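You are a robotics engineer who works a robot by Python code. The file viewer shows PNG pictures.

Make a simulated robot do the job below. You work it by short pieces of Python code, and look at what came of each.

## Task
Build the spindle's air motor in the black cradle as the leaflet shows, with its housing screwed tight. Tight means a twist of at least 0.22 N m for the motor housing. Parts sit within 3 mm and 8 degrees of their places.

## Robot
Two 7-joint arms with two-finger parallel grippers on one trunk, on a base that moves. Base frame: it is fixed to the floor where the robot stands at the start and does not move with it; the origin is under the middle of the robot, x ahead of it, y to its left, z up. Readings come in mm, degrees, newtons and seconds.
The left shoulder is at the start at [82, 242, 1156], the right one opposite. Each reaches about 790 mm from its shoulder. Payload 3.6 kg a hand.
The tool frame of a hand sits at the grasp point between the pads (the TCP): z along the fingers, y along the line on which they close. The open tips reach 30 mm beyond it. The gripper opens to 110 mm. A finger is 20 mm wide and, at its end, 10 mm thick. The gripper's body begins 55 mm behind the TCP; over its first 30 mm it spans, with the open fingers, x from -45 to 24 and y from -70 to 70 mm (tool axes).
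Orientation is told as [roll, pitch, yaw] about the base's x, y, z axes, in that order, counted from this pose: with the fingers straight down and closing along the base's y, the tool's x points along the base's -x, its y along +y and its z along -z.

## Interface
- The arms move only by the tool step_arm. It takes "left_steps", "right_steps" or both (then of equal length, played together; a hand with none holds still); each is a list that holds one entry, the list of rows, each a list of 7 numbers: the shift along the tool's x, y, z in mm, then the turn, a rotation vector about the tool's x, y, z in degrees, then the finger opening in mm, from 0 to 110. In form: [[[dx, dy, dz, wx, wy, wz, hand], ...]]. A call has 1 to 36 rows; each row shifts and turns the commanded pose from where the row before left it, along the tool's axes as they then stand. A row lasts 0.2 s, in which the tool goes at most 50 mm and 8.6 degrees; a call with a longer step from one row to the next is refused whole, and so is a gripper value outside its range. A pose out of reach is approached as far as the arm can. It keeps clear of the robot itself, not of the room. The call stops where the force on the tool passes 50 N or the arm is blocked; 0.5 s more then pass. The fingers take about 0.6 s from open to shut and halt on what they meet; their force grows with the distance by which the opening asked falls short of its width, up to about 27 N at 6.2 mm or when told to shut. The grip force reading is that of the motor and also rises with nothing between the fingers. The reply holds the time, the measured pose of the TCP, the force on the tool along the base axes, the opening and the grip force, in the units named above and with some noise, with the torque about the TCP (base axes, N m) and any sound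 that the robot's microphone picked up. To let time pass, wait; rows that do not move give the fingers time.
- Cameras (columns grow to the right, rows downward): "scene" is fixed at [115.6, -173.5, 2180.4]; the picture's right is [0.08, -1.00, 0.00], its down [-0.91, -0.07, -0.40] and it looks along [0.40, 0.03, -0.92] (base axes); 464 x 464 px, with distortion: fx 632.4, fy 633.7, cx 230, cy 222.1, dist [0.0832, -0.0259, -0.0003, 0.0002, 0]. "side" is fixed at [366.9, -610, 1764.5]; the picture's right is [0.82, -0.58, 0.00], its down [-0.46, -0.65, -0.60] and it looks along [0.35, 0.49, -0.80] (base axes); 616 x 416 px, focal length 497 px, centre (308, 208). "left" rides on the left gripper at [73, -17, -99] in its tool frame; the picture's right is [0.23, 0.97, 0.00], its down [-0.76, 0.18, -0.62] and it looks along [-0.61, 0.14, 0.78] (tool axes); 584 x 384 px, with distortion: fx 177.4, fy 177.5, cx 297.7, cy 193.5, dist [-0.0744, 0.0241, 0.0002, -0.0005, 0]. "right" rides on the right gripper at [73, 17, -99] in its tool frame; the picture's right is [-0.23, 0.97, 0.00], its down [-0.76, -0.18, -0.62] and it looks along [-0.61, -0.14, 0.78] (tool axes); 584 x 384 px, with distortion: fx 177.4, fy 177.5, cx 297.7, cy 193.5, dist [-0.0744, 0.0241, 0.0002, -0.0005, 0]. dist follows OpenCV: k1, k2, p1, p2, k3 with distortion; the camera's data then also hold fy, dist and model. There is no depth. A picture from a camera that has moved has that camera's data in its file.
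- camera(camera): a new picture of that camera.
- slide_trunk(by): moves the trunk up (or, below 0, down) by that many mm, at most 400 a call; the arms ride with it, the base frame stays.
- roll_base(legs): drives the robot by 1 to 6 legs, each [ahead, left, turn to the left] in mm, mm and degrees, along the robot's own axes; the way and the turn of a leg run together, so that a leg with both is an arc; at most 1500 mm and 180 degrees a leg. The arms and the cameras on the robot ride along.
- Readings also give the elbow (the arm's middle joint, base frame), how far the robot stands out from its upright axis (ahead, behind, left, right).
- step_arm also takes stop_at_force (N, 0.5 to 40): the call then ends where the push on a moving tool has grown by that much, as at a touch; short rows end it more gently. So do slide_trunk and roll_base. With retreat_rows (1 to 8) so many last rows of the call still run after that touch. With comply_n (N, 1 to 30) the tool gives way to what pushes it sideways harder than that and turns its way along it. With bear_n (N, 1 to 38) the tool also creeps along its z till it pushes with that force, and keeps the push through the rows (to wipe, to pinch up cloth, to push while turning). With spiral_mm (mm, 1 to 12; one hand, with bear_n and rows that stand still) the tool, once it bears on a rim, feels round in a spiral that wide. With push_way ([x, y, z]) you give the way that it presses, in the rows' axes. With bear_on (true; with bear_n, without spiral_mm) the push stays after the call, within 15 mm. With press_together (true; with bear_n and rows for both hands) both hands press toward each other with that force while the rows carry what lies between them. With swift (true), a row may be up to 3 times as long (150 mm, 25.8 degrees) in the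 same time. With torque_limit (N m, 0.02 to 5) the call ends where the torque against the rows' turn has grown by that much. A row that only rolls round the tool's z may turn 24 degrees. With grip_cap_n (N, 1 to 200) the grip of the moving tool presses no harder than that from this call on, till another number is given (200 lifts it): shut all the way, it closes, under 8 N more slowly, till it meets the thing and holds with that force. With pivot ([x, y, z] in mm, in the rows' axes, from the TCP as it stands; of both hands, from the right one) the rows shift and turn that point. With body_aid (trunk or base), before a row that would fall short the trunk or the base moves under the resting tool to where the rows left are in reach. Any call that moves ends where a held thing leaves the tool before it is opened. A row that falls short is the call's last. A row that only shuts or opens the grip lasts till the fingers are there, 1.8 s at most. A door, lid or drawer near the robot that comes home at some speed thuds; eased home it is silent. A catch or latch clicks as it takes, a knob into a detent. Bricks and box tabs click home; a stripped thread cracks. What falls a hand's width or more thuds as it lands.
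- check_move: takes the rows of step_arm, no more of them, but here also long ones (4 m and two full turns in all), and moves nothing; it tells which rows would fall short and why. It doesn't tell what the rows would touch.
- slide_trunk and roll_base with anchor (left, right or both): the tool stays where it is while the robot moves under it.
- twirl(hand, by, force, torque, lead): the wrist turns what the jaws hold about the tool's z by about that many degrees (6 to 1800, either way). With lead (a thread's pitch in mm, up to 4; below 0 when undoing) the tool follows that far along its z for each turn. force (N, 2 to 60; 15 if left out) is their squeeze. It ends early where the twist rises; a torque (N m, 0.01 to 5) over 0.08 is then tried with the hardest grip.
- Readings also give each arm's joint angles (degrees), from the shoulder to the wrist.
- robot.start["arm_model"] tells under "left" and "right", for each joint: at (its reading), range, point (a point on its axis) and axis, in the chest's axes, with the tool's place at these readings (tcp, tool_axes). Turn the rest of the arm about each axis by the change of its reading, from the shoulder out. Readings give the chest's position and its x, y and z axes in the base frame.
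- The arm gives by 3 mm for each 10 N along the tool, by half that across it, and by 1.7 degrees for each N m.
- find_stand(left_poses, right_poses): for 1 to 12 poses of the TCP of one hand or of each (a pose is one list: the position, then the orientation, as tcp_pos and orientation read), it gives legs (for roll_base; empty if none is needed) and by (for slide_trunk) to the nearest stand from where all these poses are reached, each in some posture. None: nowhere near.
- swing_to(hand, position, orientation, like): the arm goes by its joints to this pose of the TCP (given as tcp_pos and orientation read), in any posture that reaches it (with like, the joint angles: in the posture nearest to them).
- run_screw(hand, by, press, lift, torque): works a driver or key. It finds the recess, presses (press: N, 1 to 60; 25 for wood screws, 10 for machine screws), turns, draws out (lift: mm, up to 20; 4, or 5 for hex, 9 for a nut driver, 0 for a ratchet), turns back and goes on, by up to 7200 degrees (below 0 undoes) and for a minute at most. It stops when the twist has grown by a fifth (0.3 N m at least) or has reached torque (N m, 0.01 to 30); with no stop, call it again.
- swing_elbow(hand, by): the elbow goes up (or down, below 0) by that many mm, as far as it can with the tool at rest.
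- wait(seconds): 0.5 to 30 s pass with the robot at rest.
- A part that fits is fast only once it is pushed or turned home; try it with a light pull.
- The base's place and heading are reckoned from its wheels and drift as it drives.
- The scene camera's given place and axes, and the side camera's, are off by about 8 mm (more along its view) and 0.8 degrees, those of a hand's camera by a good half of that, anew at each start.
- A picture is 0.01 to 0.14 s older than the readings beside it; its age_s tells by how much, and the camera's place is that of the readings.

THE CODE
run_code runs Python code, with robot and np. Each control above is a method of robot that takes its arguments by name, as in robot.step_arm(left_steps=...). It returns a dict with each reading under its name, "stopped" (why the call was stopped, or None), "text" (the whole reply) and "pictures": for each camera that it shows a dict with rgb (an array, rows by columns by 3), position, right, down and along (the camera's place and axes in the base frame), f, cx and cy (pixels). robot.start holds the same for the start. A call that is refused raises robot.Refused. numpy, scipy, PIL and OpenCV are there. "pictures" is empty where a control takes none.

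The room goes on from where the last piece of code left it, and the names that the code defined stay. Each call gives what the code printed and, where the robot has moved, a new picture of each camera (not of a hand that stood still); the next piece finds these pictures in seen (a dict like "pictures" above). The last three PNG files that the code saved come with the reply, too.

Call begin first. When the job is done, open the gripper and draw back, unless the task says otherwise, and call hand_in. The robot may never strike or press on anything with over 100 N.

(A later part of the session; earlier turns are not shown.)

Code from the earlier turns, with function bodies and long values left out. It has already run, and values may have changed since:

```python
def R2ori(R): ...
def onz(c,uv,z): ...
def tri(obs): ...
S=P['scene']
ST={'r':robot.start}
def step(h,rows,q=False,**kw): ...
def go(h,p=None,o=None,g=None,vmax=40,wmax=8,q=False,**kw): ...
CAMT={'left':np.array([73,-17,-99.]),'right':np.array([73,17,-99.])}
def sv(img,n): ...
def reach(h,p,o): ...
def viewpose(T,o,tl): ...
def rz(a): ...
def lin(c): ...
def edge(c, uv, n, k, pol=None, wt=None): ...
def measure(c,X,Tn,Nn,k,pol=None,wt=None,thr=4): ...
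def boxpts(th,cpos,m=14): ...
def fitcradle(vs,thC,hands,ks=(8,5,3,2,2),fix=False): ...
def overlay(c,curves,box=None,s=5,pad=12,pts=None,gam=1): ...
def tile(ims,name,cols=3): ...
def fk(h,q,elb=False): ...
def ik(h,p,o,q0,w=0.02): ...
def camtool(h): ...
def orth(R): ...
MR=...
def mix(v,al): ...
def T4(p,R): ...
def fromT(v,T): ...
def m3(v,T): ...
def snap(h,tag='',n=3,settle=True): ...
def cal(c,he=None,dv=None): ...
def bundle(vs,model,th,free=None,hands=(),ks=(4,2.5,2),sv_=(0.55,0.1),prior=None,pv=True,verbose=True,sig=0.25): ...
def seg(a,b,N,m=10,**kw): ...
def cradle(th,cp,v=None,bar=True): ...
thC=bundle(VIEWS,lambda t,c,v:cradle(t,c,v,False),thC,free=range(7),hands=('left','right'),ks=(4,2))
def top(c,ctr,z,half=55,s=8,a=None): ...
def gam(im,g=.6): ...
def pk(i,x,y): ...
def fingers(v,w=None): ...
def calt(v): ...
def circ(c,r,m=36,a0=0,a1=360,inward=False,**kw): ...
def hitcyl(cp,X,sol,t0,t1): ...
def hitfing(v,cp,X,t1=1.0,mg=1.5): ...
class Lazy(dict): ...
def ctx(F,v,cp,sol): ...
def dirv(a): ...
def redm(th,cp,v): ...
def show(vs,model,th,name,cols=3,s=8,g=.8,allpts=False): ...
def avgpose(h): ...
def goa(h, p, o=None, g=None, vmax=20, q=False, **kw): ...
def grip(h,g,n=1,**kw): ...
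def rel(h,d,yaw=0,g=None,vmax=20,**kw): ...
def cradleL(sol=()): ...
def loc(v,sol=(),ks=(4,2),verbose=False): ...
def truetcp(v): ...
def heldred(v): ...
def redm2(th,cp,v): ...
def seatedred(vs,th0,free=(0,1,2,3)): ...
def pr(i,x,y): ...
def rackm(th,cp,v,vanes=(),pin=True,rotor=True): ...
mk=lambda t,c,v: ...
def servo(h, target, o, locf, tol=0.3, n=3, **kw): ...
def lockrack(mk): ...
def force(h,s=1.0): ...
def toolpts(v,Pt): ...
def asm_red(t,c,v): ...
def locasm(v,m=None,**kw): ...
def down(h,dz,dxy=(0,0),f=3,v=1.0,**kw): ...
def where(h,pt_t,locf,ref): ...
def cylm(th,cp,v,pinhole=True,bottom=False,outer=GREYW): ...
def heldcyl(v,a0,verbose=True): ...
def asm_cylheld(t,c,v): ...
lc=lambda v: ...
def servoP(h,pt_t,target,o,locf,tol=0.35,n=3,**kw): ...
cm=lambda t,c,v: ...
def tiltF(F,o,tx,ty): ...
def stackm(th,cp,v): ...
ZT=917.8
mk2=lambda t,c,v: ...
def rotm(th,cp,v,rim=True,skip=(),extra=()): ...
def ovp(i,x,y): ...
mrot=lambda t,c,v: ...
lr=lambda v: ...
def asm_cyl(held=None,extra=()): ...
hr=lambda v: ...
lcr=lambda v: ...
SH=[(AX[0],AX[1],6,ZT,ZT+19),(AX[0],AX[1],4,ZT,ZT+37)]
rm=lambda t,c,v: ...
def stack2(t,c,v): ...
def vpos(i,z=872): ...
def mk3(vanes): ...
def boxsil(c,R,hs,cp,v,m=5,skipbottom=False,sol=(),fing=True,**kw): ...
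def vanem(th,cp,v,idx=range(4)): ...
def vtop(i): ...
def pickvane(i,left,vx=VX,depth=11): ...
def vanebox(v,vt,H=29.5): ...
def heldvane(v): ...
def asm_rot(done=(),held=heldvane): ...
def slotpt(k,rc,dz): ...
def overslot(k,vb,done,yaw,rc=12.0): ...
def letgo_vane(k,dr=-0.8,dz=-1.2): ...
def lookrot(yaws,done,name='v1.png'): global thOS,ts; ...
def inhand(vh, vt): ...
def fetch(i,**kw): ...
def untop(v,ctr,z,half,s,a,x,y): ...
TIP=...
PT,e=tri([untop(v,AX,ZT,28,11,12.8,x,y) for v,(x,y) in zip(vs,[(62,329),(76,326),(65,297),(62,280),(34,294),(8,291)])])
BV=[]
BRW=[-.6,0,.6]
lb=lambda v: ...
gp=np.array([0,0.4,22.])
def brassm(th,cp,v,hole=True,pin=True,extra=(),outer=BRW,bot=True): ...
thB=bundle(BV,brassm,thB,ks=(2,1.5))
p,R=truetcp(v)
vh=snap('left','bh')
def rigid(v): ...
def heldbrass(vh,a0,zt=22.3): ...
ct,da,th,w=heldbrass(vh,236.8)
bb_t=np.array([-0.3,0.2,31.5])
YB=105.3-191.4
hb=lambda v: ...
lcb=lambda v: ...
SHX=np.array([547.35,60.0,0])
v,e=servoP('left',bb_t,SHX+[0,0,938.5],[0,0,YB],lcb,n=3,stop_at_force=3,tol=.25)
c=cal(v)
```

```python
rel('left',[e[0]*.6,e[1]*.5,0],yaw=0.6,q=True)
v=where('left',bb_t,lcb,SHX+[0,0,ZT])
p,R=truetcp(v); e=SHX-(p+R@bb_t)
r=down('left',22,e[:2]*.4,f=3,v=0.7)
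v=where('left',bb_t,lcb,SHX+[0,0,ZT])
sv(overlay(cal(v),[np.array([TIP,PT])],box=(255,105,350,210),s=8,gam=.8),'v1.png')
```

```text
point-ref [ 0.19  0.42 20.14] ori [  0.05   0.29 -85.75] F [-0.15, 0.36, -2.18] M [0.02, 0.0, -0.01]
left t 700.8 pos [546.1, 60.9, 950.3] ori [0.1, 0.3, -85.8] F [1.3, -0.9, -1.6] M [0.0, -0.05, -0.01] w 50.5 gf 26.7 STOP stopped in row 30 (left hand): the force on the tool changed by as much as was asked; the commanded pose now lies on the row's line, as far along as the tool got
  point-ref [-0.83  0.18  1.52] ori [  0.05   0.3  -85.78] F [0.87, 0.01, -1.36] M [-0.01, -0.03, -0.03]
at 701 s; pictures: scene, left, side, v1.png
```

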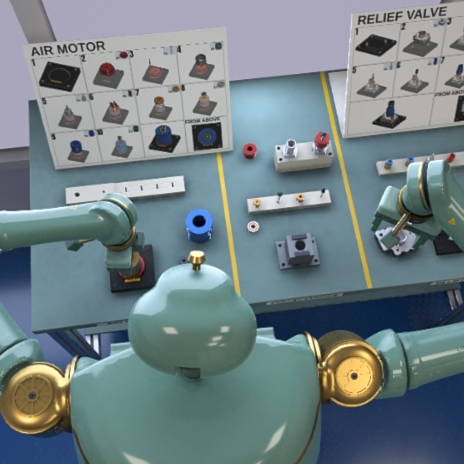

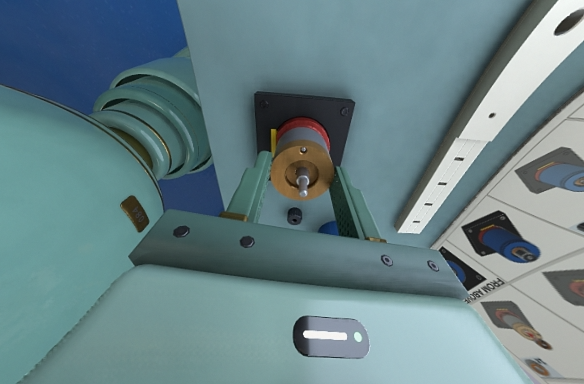

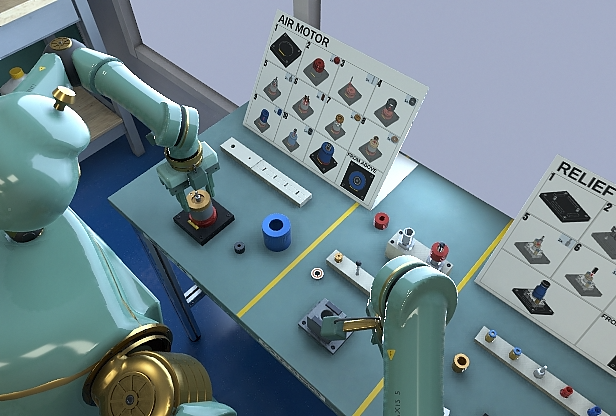

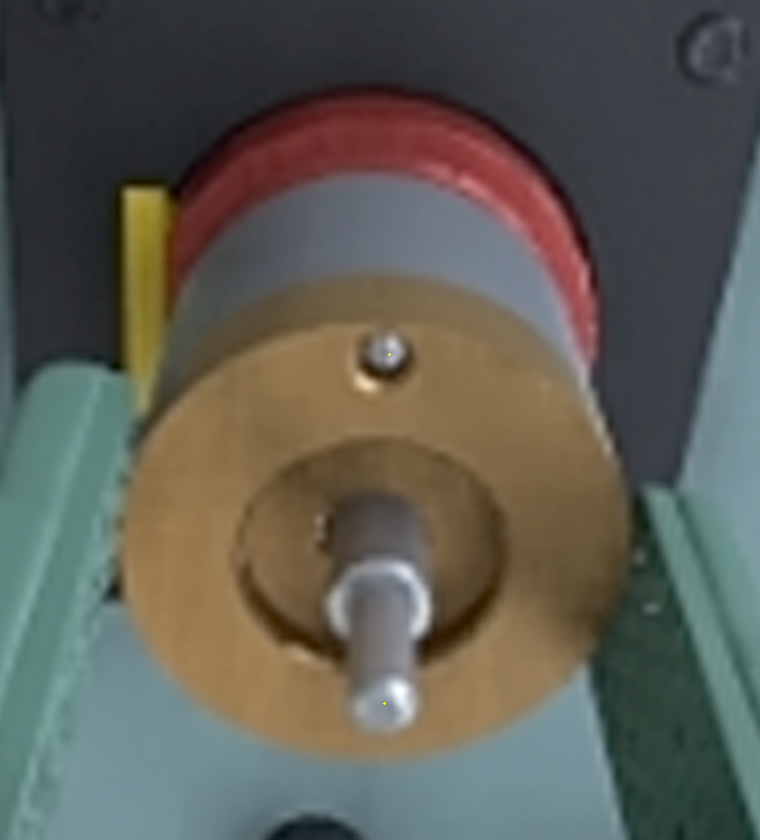

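```python
rel('left',[0.5,-0.1,0],q=True)
step('left',[[0,0,0,0,0,0,0]]*8,bear_n=8)
v=where('left',bb_t,lcb,SHX+[0,0,ZT])
rel('left',[0,0,1.5],q=True)
grip('left',56,q=True); grip('left',75,q=True)
rel('left',[0,0,45],q=True)
FV=[]
for o,tl in [([0,0,-86],[40,0,72]),([0,-35,-100],[25,0,78]),([0,0,-150],[15,0,72]),([0,0,-30],[15,0,72]),([0,-15,13],[15,0,72]),([0,0,45],[25,0,72])]:
    p=viewpose([TIP[0],TIP[1],925],o,tl); ok,t=reach('left',p,o)
    if ok: go('left',p,o,q=True,g=100); FV.append(snap('left','brassin'))
    else: print(t)
SOL2=[(547,59.7,30,866,876),(547,59.9,26.8,866,930)]
for v in FV: loc(v,SOL2+SH)
th=thB.copy(); th[:4]=[547,60,928.5,105]
thBS=bundle(FV,lambda t,c,v:brassm(t,c,v,hole=False,pin=False,bot=False,extra=SH),th,free=[0,1,2,4,6],pv=False,ks=(3,1.5))
tile([overlay(cal(v),[circ([thBS[0],thBS[1],ZT],25.6,20)['X']],s=7,pad=16,gam=.8) for v in FV],'v1.png',3)
```

```text
left t 703.3 pos [546.6, 60.8, 950.3] ori [0.1, 0.2, -85.8] F [1.3, 1.1, 6.4] M [-0.01, 0.0, -0.02] w 50.5 gf 26.4   left_mean force=[0.15, 1.07, 5.84] right_mean force=[0.13, -0.02, 0.04]
  point-ref [-0.38  0.13  1.35] ori [ -0.03   0.16 -85.78] F [0.29, 0.58, 5.49] M [0.0, 0.02, -0.01]
th [547.38  60.23 929.63 105.    25.69  10.75  13.84   4.64   5.48  21.38   2.48] 
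 +- [0.03 0.02 0.06 0.02 0.04]
med|res| px [(0.09, 72), (0.24, 61), (0.07, 68), (0.12, 76), (0.08, 77), (0.13, 78)]
at 720 s; pictures: scene, left, side, v1.png
```

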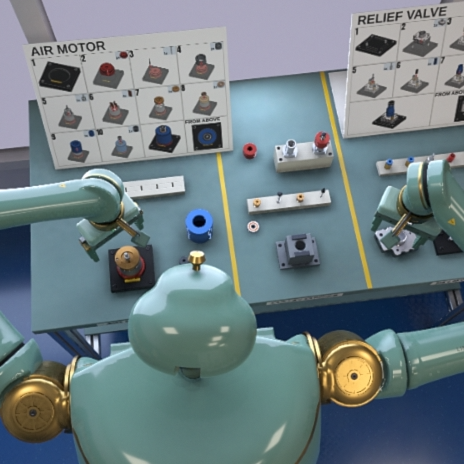

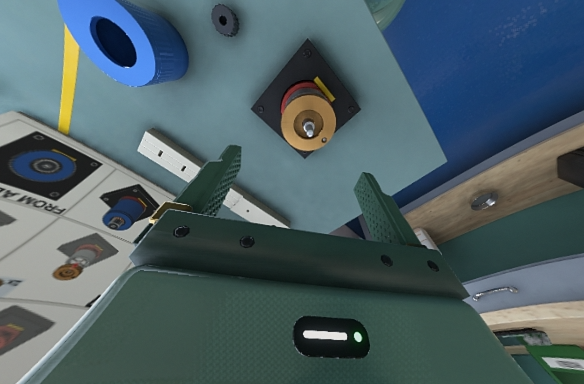

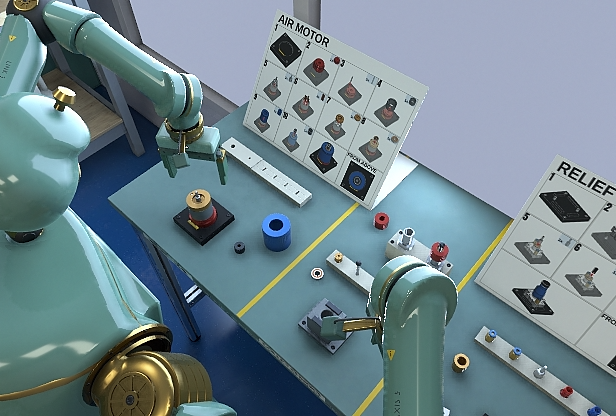

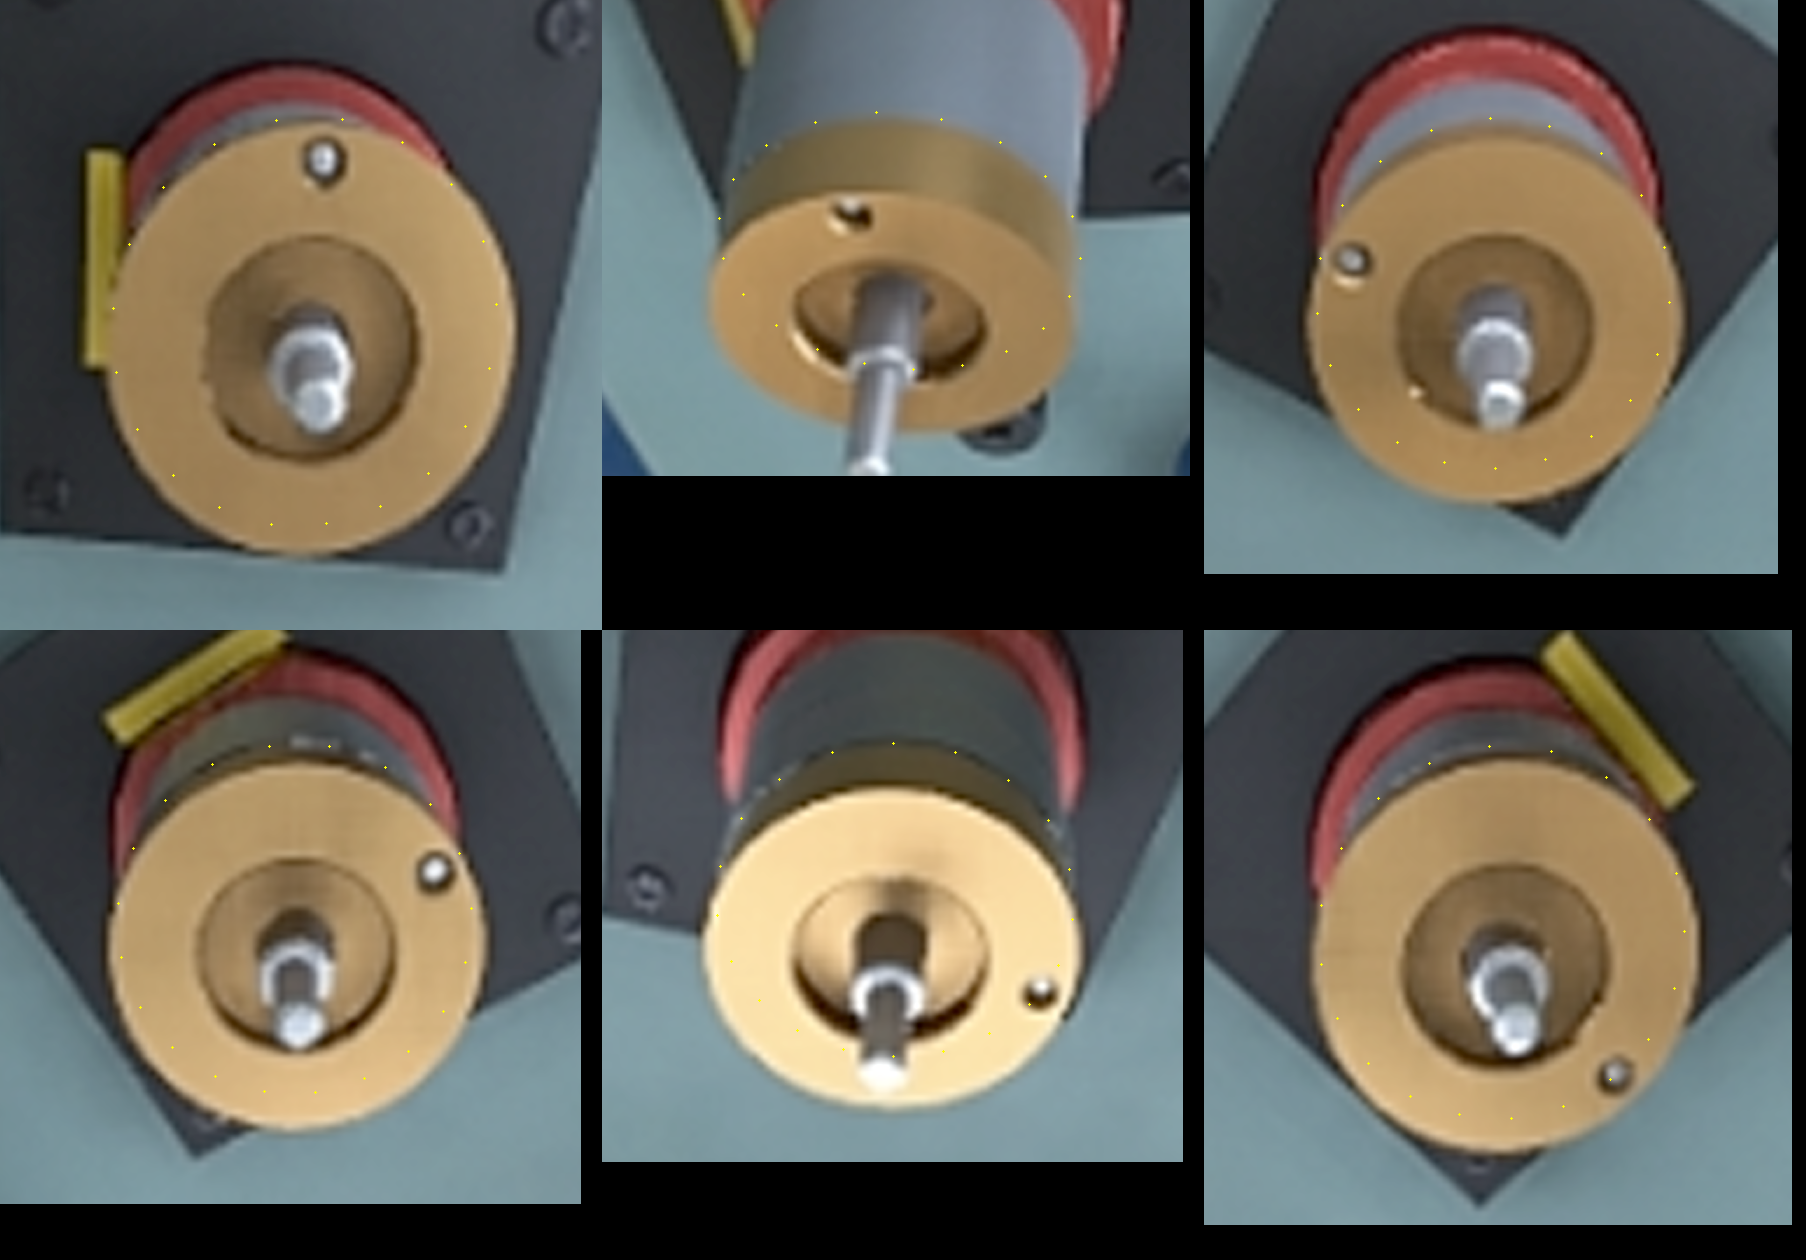

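```python
go('left',[570,-60,1010],[0,0,20],q=True)
print(onz(S,(253,227),859)+[-13.6,-20.7,0])
BE=onz(S,(253,227),859)+[-13.6,-20.7,0]; EV=[]
for o,tl in [([0,0,20],[25,0,110]),([0,0,40],[15,0,95]),([0,0,-20],[5,0,95]),([0,0,-77],[25,0,95]),([0,0,-130],[10,0,95])]:
    p=viewpose(BE,o,tl); ok,t=reach('left',p,o)
    if ok:
        r=go('left',p,o,q=True,vmax=25,g=70); EV.append(snap('left','bear')); print(ST['r']['left_joint angles'])
    else: print(t)
tile([top(v,BE,859,25,10,0) for v in EV],'v1.png',3)
sv(top(EV[0],BE,859,130,3.5,0),'v2.png')
```

```text
[ 666.36 -201.12  859.  ]
[110.0, -19.0, -104.8, 56.0, 137.4, -96.8, 110.6]
[109.0, -17.2, -105.5, 61.6, 134.5, -93.5, 132.4]
[101.9, -17.5, -94.9, 60.9, 126.7, -103.9, 79.5]
[95.3, -22.5, -85.8, 53.9, 120.0, -112.8, 24.7]
[90.3, -18.1, -79.4, 63.3, 117.1, -121.1, -20.1]
at 733 s; pictures: scene, left, side, v1.png, v2.png
```

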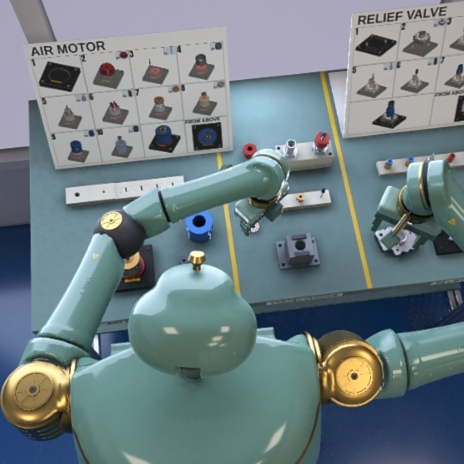

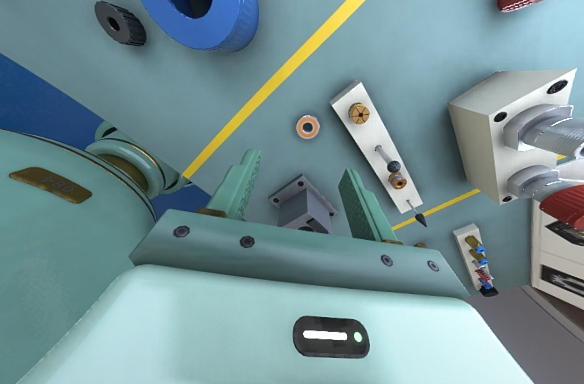

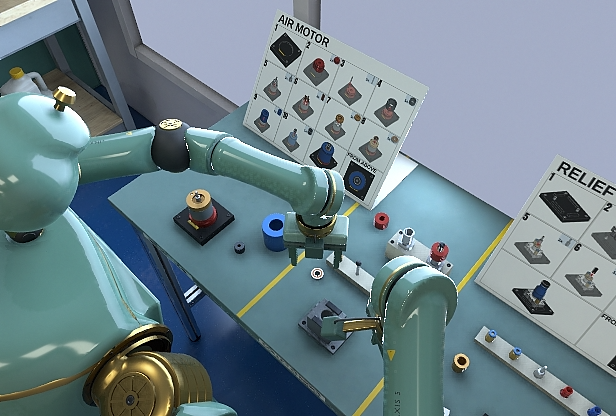

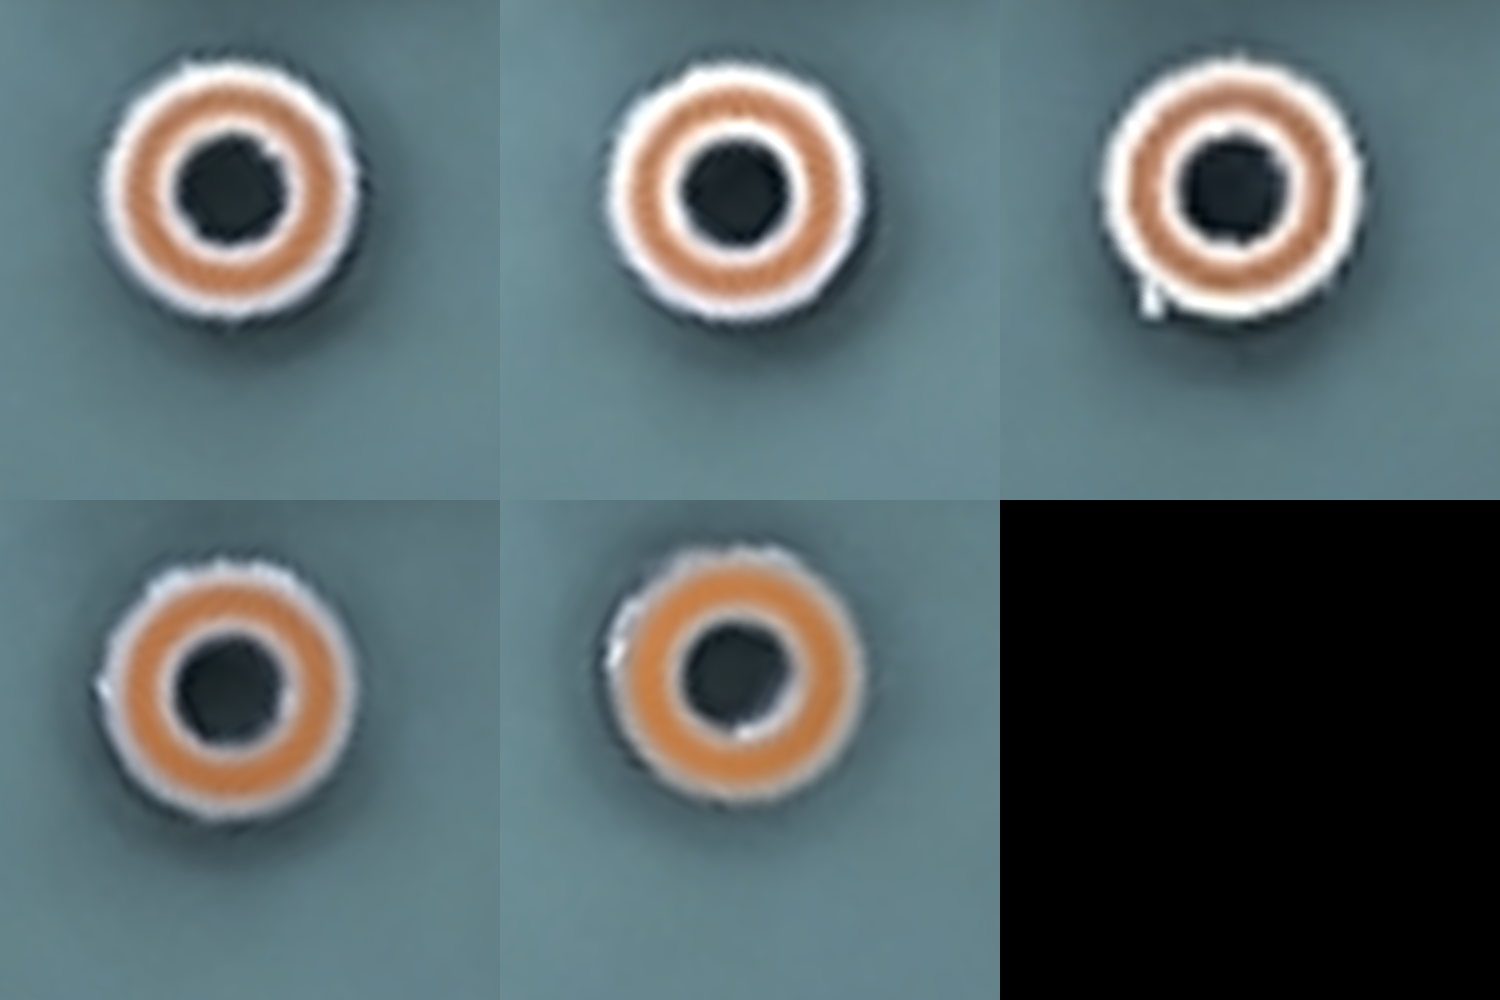

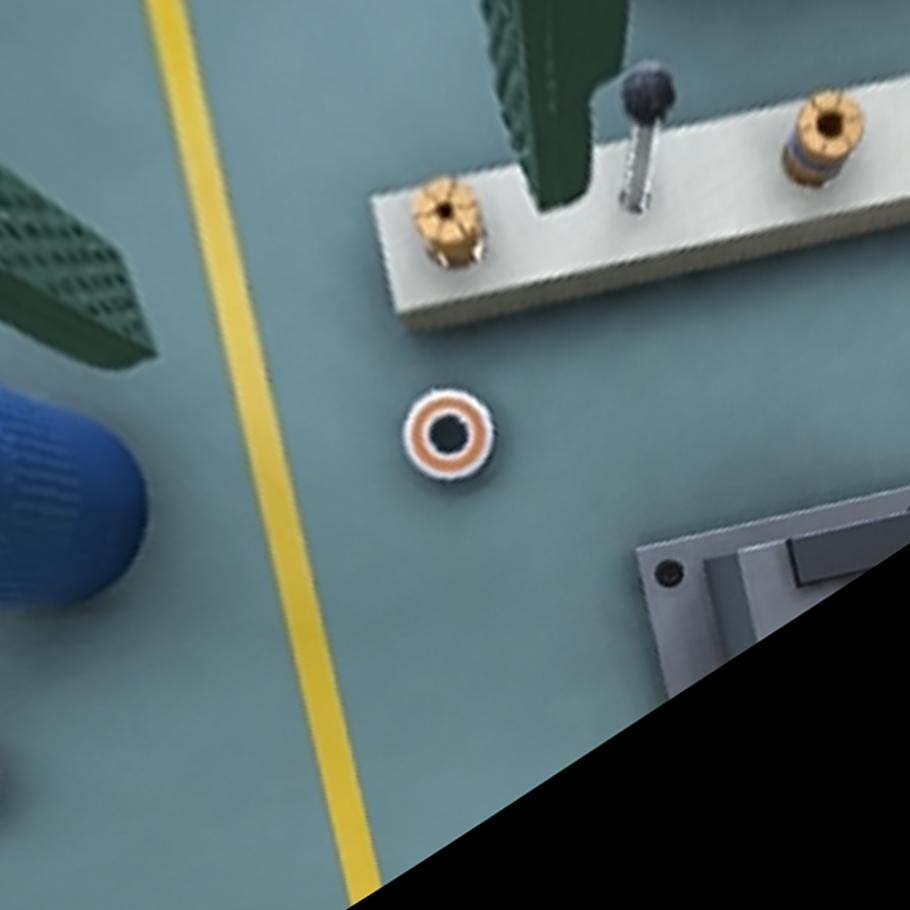

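```python
def bearm(th,cp,v,extra=(),bore=True):
    x,y,zt,ro,rb,r1,r2=th[:7]; o=[x,y,zt]
    F=[circ(o,ro,36,pol=-1,thr=8,k=2),circ(o,r1,24,wt=[0,-.3,-.7],thr=6,k=1.2),circ(o,r2,30,wt=[0,.3,.7],thr=6,k=1.2)]
    if bore: F.append(circ(o,rb,20,pol=1,thr=8,k=2))
    return ctx(F,v,cp,list(extra))
thE=bundle(EV,bearm,[672.4,-199.3,858.8,13,5.5,7.2,10.8],ks=(2,1.5))
print('stone',tri([untop(EV[0],BE,859,130,3.5,0,648,90),(cal(EV[4]),(394,167))]))
print('collet',tri([untop(EV[0],BE,859,130,3.5,0,445,211),(cal(EV[4]),(359,114))]))
print('rack corner',tri([untop(EV[0],BE,859,130,3.5,0,397,315),(cal(EV[4]),(330,102))]))
print(reach('left',[672.4,-199.3,950],[0,0,-30]))
```

```text
th [ 672.84 -199.37  858.     12.87    5.39    7.7    10.48] 
 +- [0.31 0.26 0.98 0.07 0.04 0.05 0.06]
med|res| px [(0.06, 110), (0.06, 110), (0.07, 109), (0.07, 110), (0.1, 110)]
stone (array([ 735.03, -251.56,  911.95]), [0.1003072465059572, 0.10030724650606979])
collet (array([ 723.79, -202.42,  882.31]), [0.39666961429153974, 0.3966696142916942])
rack corner (array([ 704.43, -185.43,  863.28]), [0.38795377867478303, 0.3879537786745214])
(True, 'every row is in reach')
at 733 s; pictures: scene, side
```

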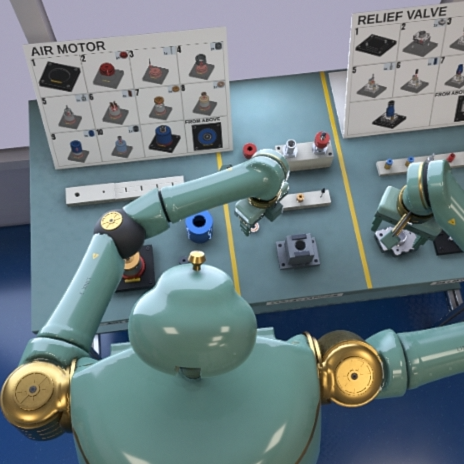

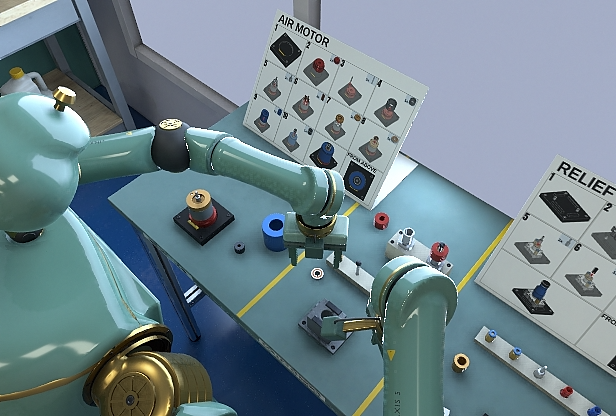

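```python
go('left',[672,-199,955],[0,0,-60],q=True)
goa('left',[thE[0],thE[1],925],[0,0,0],g=38,q=True,stop_at_force=4)
le=lambda v:bundle([v],bearm,thE,free=[],ks=(2.5,1.5),verbose=False)
gp=np.array([0,0.3,25.3])
v,e=servoP('left',gp,thE[:3]+[0,0,14],[0,0,0],le,n=2,stop_at_force=3); EV.append(v)
rel('left',[e[0]*.5,e[1]*.5,-12+e[2]*.5],stop_at_force=3)
v=snap('left','bear'); EV.append(v)
thE=bundle(EV,bearm,thE,ks=(2,1.5))
v,e=servoP('left',gp,thE[:3],[0,0,0],le,n=3,stop_at_force=3); print(truetcp(v)[0],v['tp'],v['dv'])
c=cal(v); sv(overlay(c,[f['X'][f['vis']] for f in bearm(thE,c['position'],v)]+[circ(thE[:3]-[0,0,8],13,30)['X']],box=(260,140,345,200),s=12,gam=.8),'v1.png')
```

```text
err [ -0.11   0.29 -26.64] [-0.44  0.17  0.28]
  err [0.63 0.71 0.22] [-0.1   0.03  0.01]
left t 741.2 pos [672.2, -198.6, 884.3] ori [0.1, 0.0, 0.0] F [0.7, -0.8, -0.3] M [-0.02, 0.03, 0.02] w 37.6 gf 0.0  
th [ 672.84 -199.37  858.1    12.86    5.44    7.68   10.49] 
 +- [0.29 0.22 0.71 0.05 0.03 0.04 0.04]
med|res| px [(0.06, 110), (0.06, 110), (0.08, 109), (0.06, 110), (0.1, 110), (0.08, 110), (0.11, 110)]
  err [ 0.53 -0.34 -1.21] [-0.11  0.04  0.03]
  err [ 0.09 -0.12 -1.79] [-0.08  0.01 -0.02]
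  err [-0.25  0.1  -0.39] [-0.11 -0.04 -0.01]
[ 673.11 -199.83  883.79] [ 673.2 -199.3  884. ] [ 0.5  -0.26 -0.3  -0.01  0.02  0.  ]
at 744 s; pictures: scene, left, side, v1.png
```

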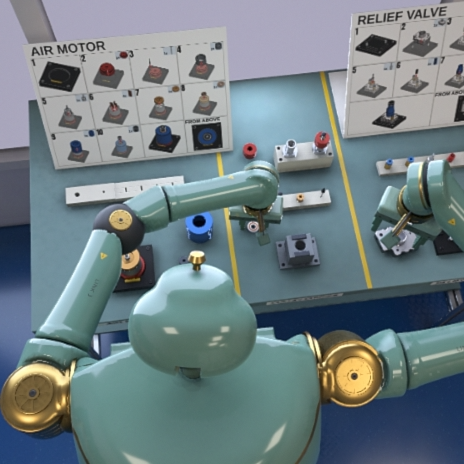

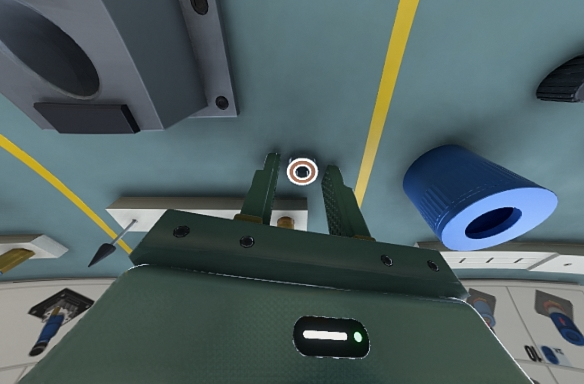

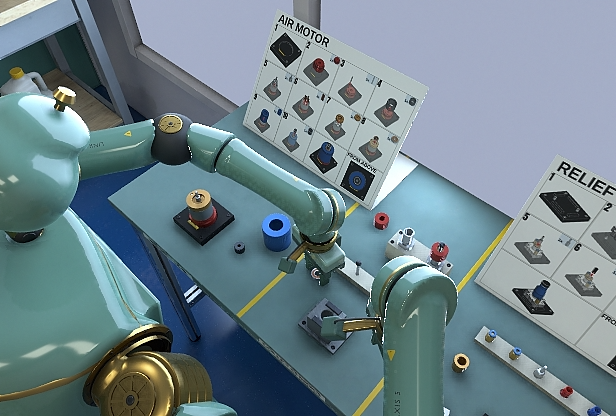

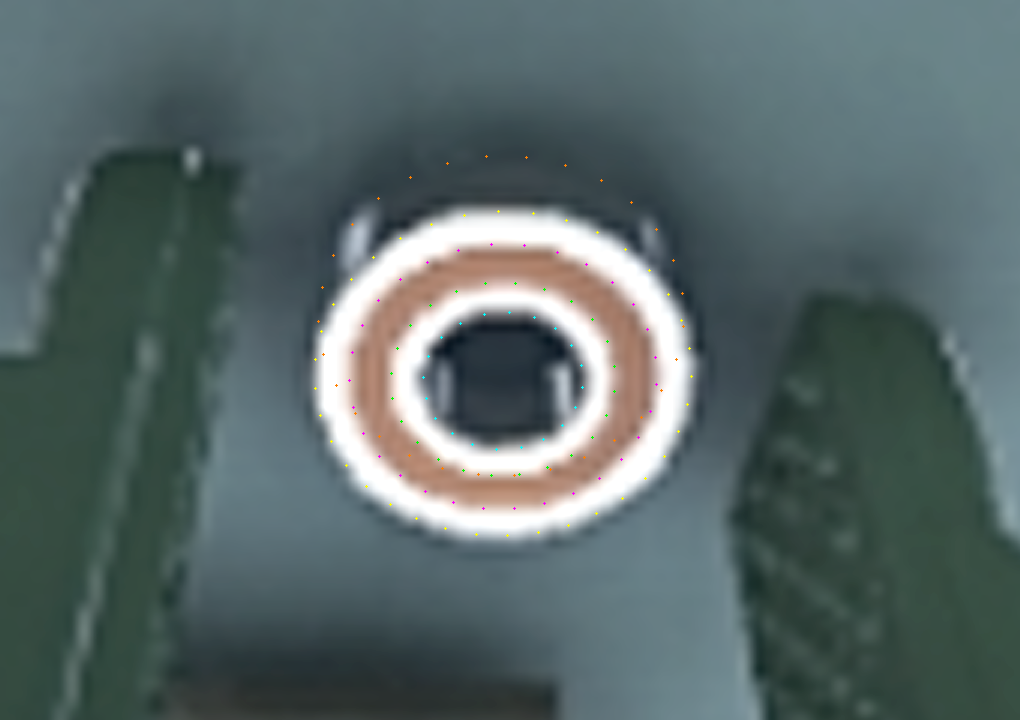

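```python
rel('left',[0,0,-0.6],q=True,stop_at_force=3)
grip('left',31,q=True); grip('left',0,2,grip_cap_n=20)
rel('left',[0,0,12],vmax=4)
def heldbear(vh,zt=25.2,bore=True):
    w=rigid(vh); th=thE.copy(); th[:3]=w['tp']+w['tR']@np.array([0,0.3,zt])
    th=bundle([w],lambda t,c,v:bearm(t,c,v,bore=bore),th,free=[0,1,2],pv=False,ks=(2.5,1.5),prior=[3,3,.5]+[1]*4)
    ct=w['tR'].T@(th[:3]-w['tp']); print('centre top in tool',ct); return ct,th,w
vh=snap('left','eh'); ct,th,w=heldbear(vh)
c=cal(w); sv(overlay(c,[f['X'][f['vis']] for f in bearm(th,c['position'],w)]+[circ(th[:3]-[0,0,8],13,30)['X']],box=(260,140,345,200),s=10,gam=.8),'v1.png')
```

```text
left t 746.2 pos [672.4, -199.6, 881.3] ori [-0.1, 0.0, -0.1] F [0.5, 0.1, 0.8] M [-0.01, 0.01, 0.01] w 24.8 gf 16.5   left_mean force=[0.11, 0.04, 0.28] right_mean force=[-0.02, -0.16, -0.01]
left t 747.1 pos [672.5, -198.3, 893.8] ori [-0.2, 0.0, 0.0] F [0.0, 0.7, -0.3] M [-0.02, 0.02, 0.01] w 24.8 gf 16.0  
th [ 672.75 -198.11  868.71   12.86    5.44    7.68   10.49] 
 +- [0.16 0.06 0.26]
med|res| px [(0.09, 98)]
centre top in tool [-0.29  0.23 24.79]
at 748 s; pictures: scene, left, side, v1.png
```

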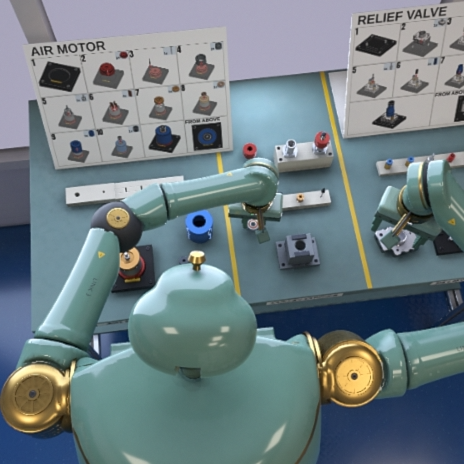

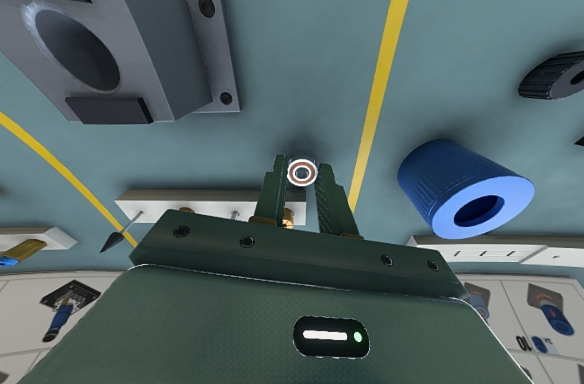

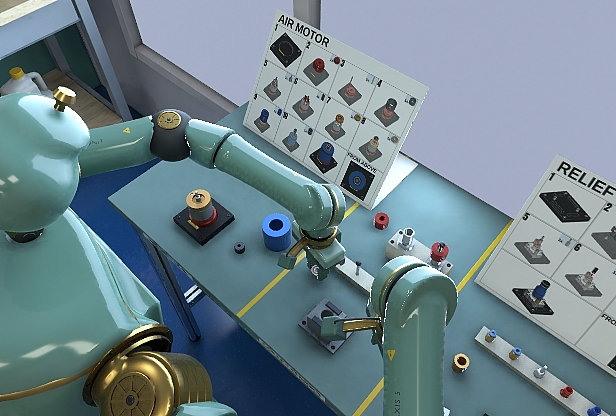

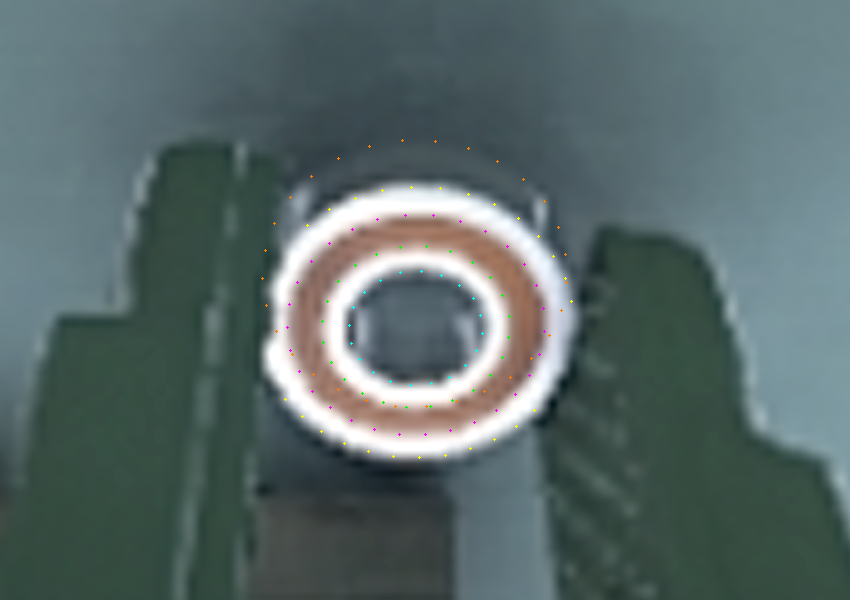

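```python
be_t=np.array([-0.25,0.25,32.8]); SHX=np.array([547.38,60.2,0]); ZB=929.6
def asm_br(held=None,extra=()):
    def m(t,c,v):
        ex=list(extra)+(held(v) if held else [])+SH
        return brassm(thBS,c,v,hole=False,pin=False,bot=False,extra=ex)+cradleL(SOL2+ex)(thC,c,v)
    return m
he=lambda v:[(v['tp'][0],v['tp'][1],14.5,v['tp'][2]-34,v['tp'][2]-24)]
lce=lambda v:locasm(v,asm_br(he))
go('left',[672,-199,1015],[0,0,0],vmax=20,q=True)
goa('left',[SHX[0],SHX[1],1012],[0,0,0],vmax=25)
v,e=servoP('left',be_t,SHX+[0,0,956],[0,0,0],lce,n=3,stop_at_force=3)
ct,_,_=heldbear(v,24.8,bore=False)
r=down('left',16,e[:2]*.5,f=2.5,v=1.5)
v,e=servoP('left',be_t,SHX+[0,0,938.5],[0,0,0],lce,n=3,stop_at_force=2.5,tol=.25)
c=cal(v); sv(overlay(c,[f['X'][f['vis']] for f in asm_br(he)(0,c['position'],v) if f['vis'].any()]+[np.array([TIP])],box=(255,110,350,205),s=9,gam=.8),'v1.png')
```

```text
left t 753.0 pos [544.7, 60.3, 1010.5] ori [0.1, -0.2, 0.3] F [-0.3, -0.7, -1.1] M [0.0, 0.02, 0.01] w 24.8 gf 16.3  
  err [  0.44   0.84 -22.11] [-0.21  0.2  -0.37]
  err [ 0.19  1.   -0.34] [-0.12 -0.03  0.1 ]
  err [-0.62 -0.01  0.28] [-0.17  0.01  0.08]
th [547.45  60.64 964.37  12.86   5.44   7.68  10.49] 
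 +- [0.16 0.06 0.28]
med|res| px [(0.09, 76)]
centre top in tool [-0.35  0.25 24.83]
left t 759.0 pos [547.4, 60.7, 972.3] ori [0.2, 0.1, -0.1] F [0.5, -0.7, -0.2] M [-0.02, 0.03, -0.04] w 24.8 gf 15.9  
  err [-0.26 -0.43 -1.57] [-0.18  0.04  0.09]
  err [-0.14 -0.36 -0.61] [ 0.34  0.14 -0.43]
  err [-0.36  0.76 -0.56] [ 0.3  -0.    0.12]
at 762 s; pictures: scene, left, side, v1.png
```

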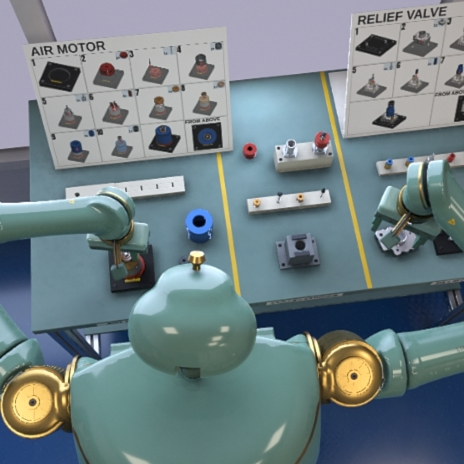

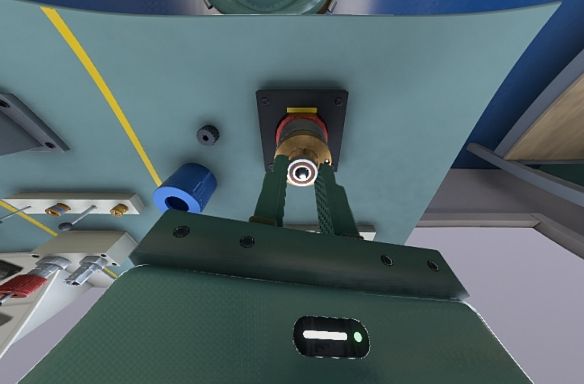

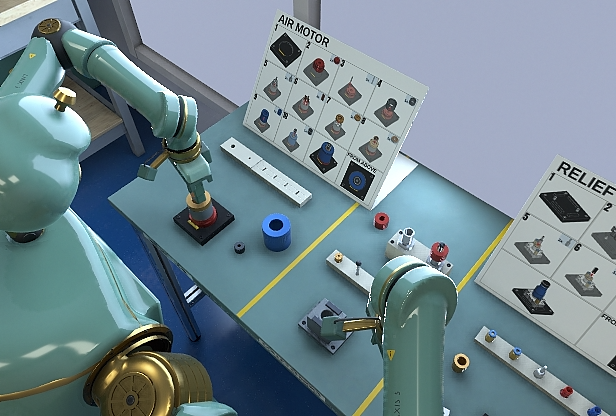

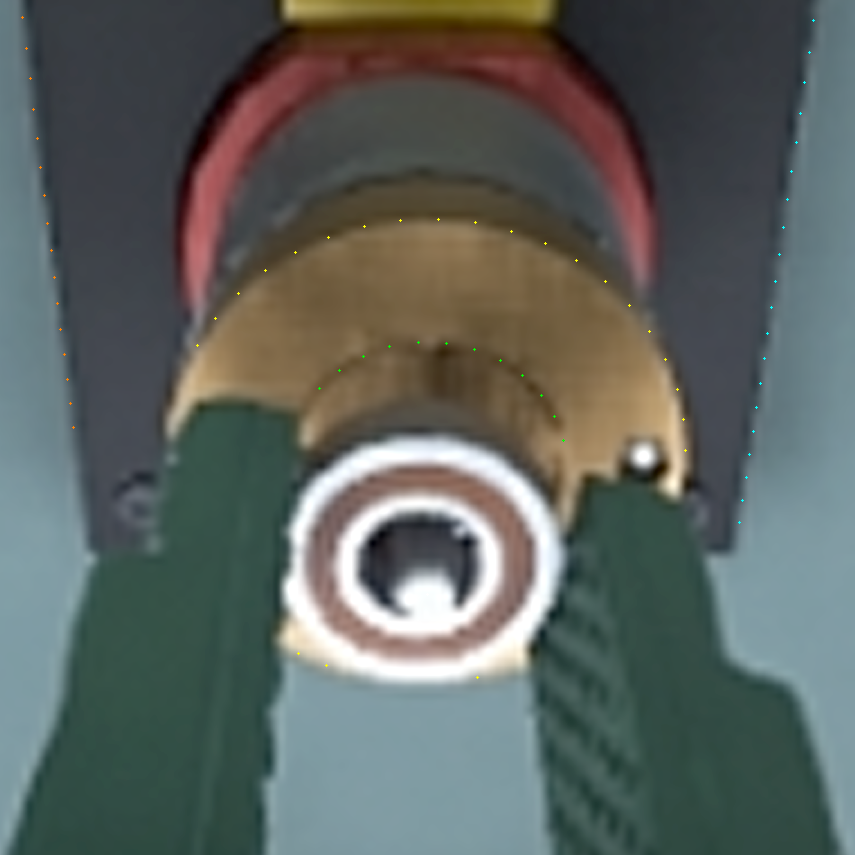

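```python
r=down('left',14,e[:2]*.6,f=3,v=0.6)
v=where('left',be_t,lce,SHX+[0,0,ZB])
sv(overlay(cal(v),[np.array([TIP])],box=(255,120,350,210),s=9,gam=.8),'v1.png')
```

```text
left t 766.3 pos [546.3, 61.3, 960.0] ori [0.1, 0.1, -0.1] F [-0.5, -0.1, 0.9] M [-0.05, 0.04, 0.03] w 24.8 gf 15.8 STOP stopped in row 20 (left hand): the force on the tool changed by as much as was asked; the commanded pose now lies on the row's line, as far along as the tool got
  point-ref [ 0.18  0.04 -2.23] ori [ 0.04  0.09 -0.09] F [-0.85, 0.08, 1.16] M [-0.03, 0.01, -0.02]
at 767 s; pictures: scene, left, side, v1.png
```

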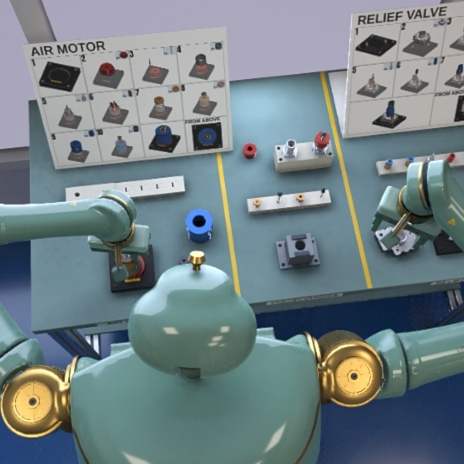

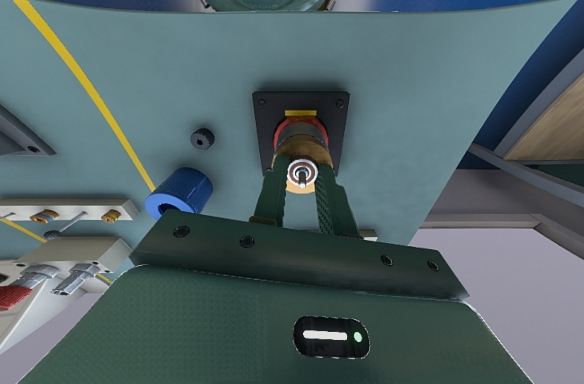

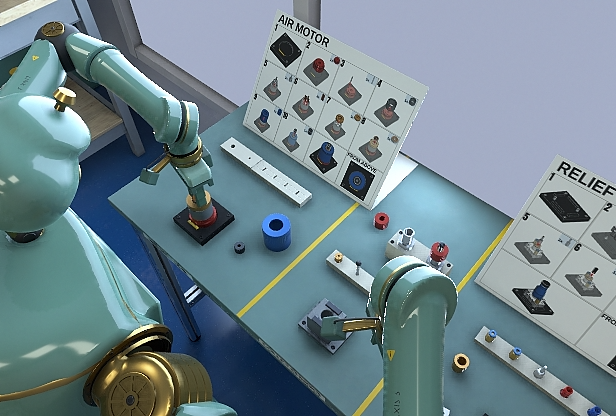

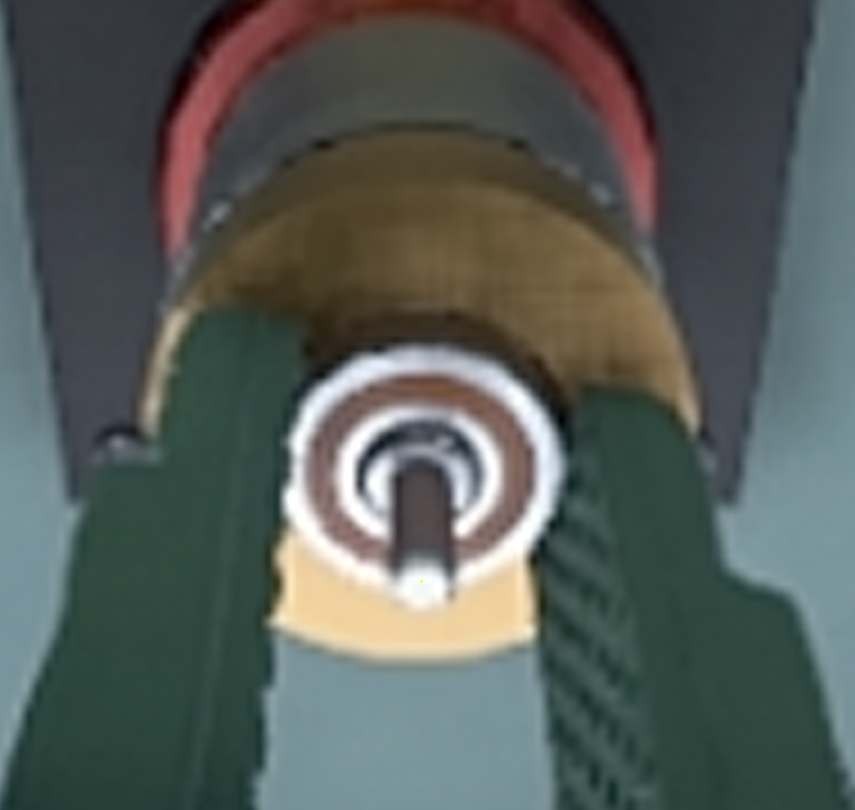

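```python
rel('left',[0,0,0.4],q=True)
grip('left',30,2); 
rel('left',[0,0,40],q=True,vmax=10); grip('left',80,q=True)
def lookbear():
    vs=[]
    for o,tl in [([0,0,0],[35,0,62]),([0,0,-50],[10,0,62]),([0,-35,-90],[25,0,72]),([0,0,-140],[15,0,62])]:
        p=viewpose([SHX[0],SHX[1],930],o,tl); go('left',p,o,q=True); v=snap('left','bearin'); loc(v,SOL2+SH); vs.append(v)
    th=thE.copy(); th[:3]=[SHX[0],SHX[1],932]
    th=bundle(vs,lambda t,c,v:bearm(t,c,v,extra=SH,bore=False),th,free=[0,1,2],pv=False,ks=(2.5,1.5))
    tb=bundle(vs,lambda t,c,v:brassm(t,c,v,hole=False,pin=False,bot=False,extra=SH)[:1],thBS,free=[0,1,2],pv=False,ks=(2,1.5))
    print('bearing top above brass',th[2]-tb[2])
    tile([overlay(cal(v),[circ(th[:3],13,16)['X']],s=9,pad=25,gam=.8) for v in vs],'v1.png',2); return vs,th,tb
vs,thES,tb=lookbear()
```

```text
left t 768.1 pos [547.5, 61.0, 959.4] ori [0.1, 0.1, -0.1] F [-0.1, 0.3, -0.3] M [0.02, 0.0, 0.05] w 29.6 gf 0.0   left_mean force=[0.14, -0.37, 0.03] right_mean force=[-0.17, 0.09, -0.08]
th [547.19  60.33 932.77  12.86   5.44   7.68  10.49] 
 +- [0.02 0.03 0.06]
med|res| px [(0.22, 86), (0.09, 75), (0.25, 72), (0.14, 75)]
th [547.18  60.52 929.75 105.    25.69  10.75  13.84   4.64   5.48  21.38   2.48] 
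 +- [0.03 0.04 0.07]
med|res| px [(0.24, 44), (0.1, 45), (0.24, 33), (0.16, 37)]
bearing top above brass 3.0193957868536927
at 778 s; pictures: scene, left, side, v1.png
```

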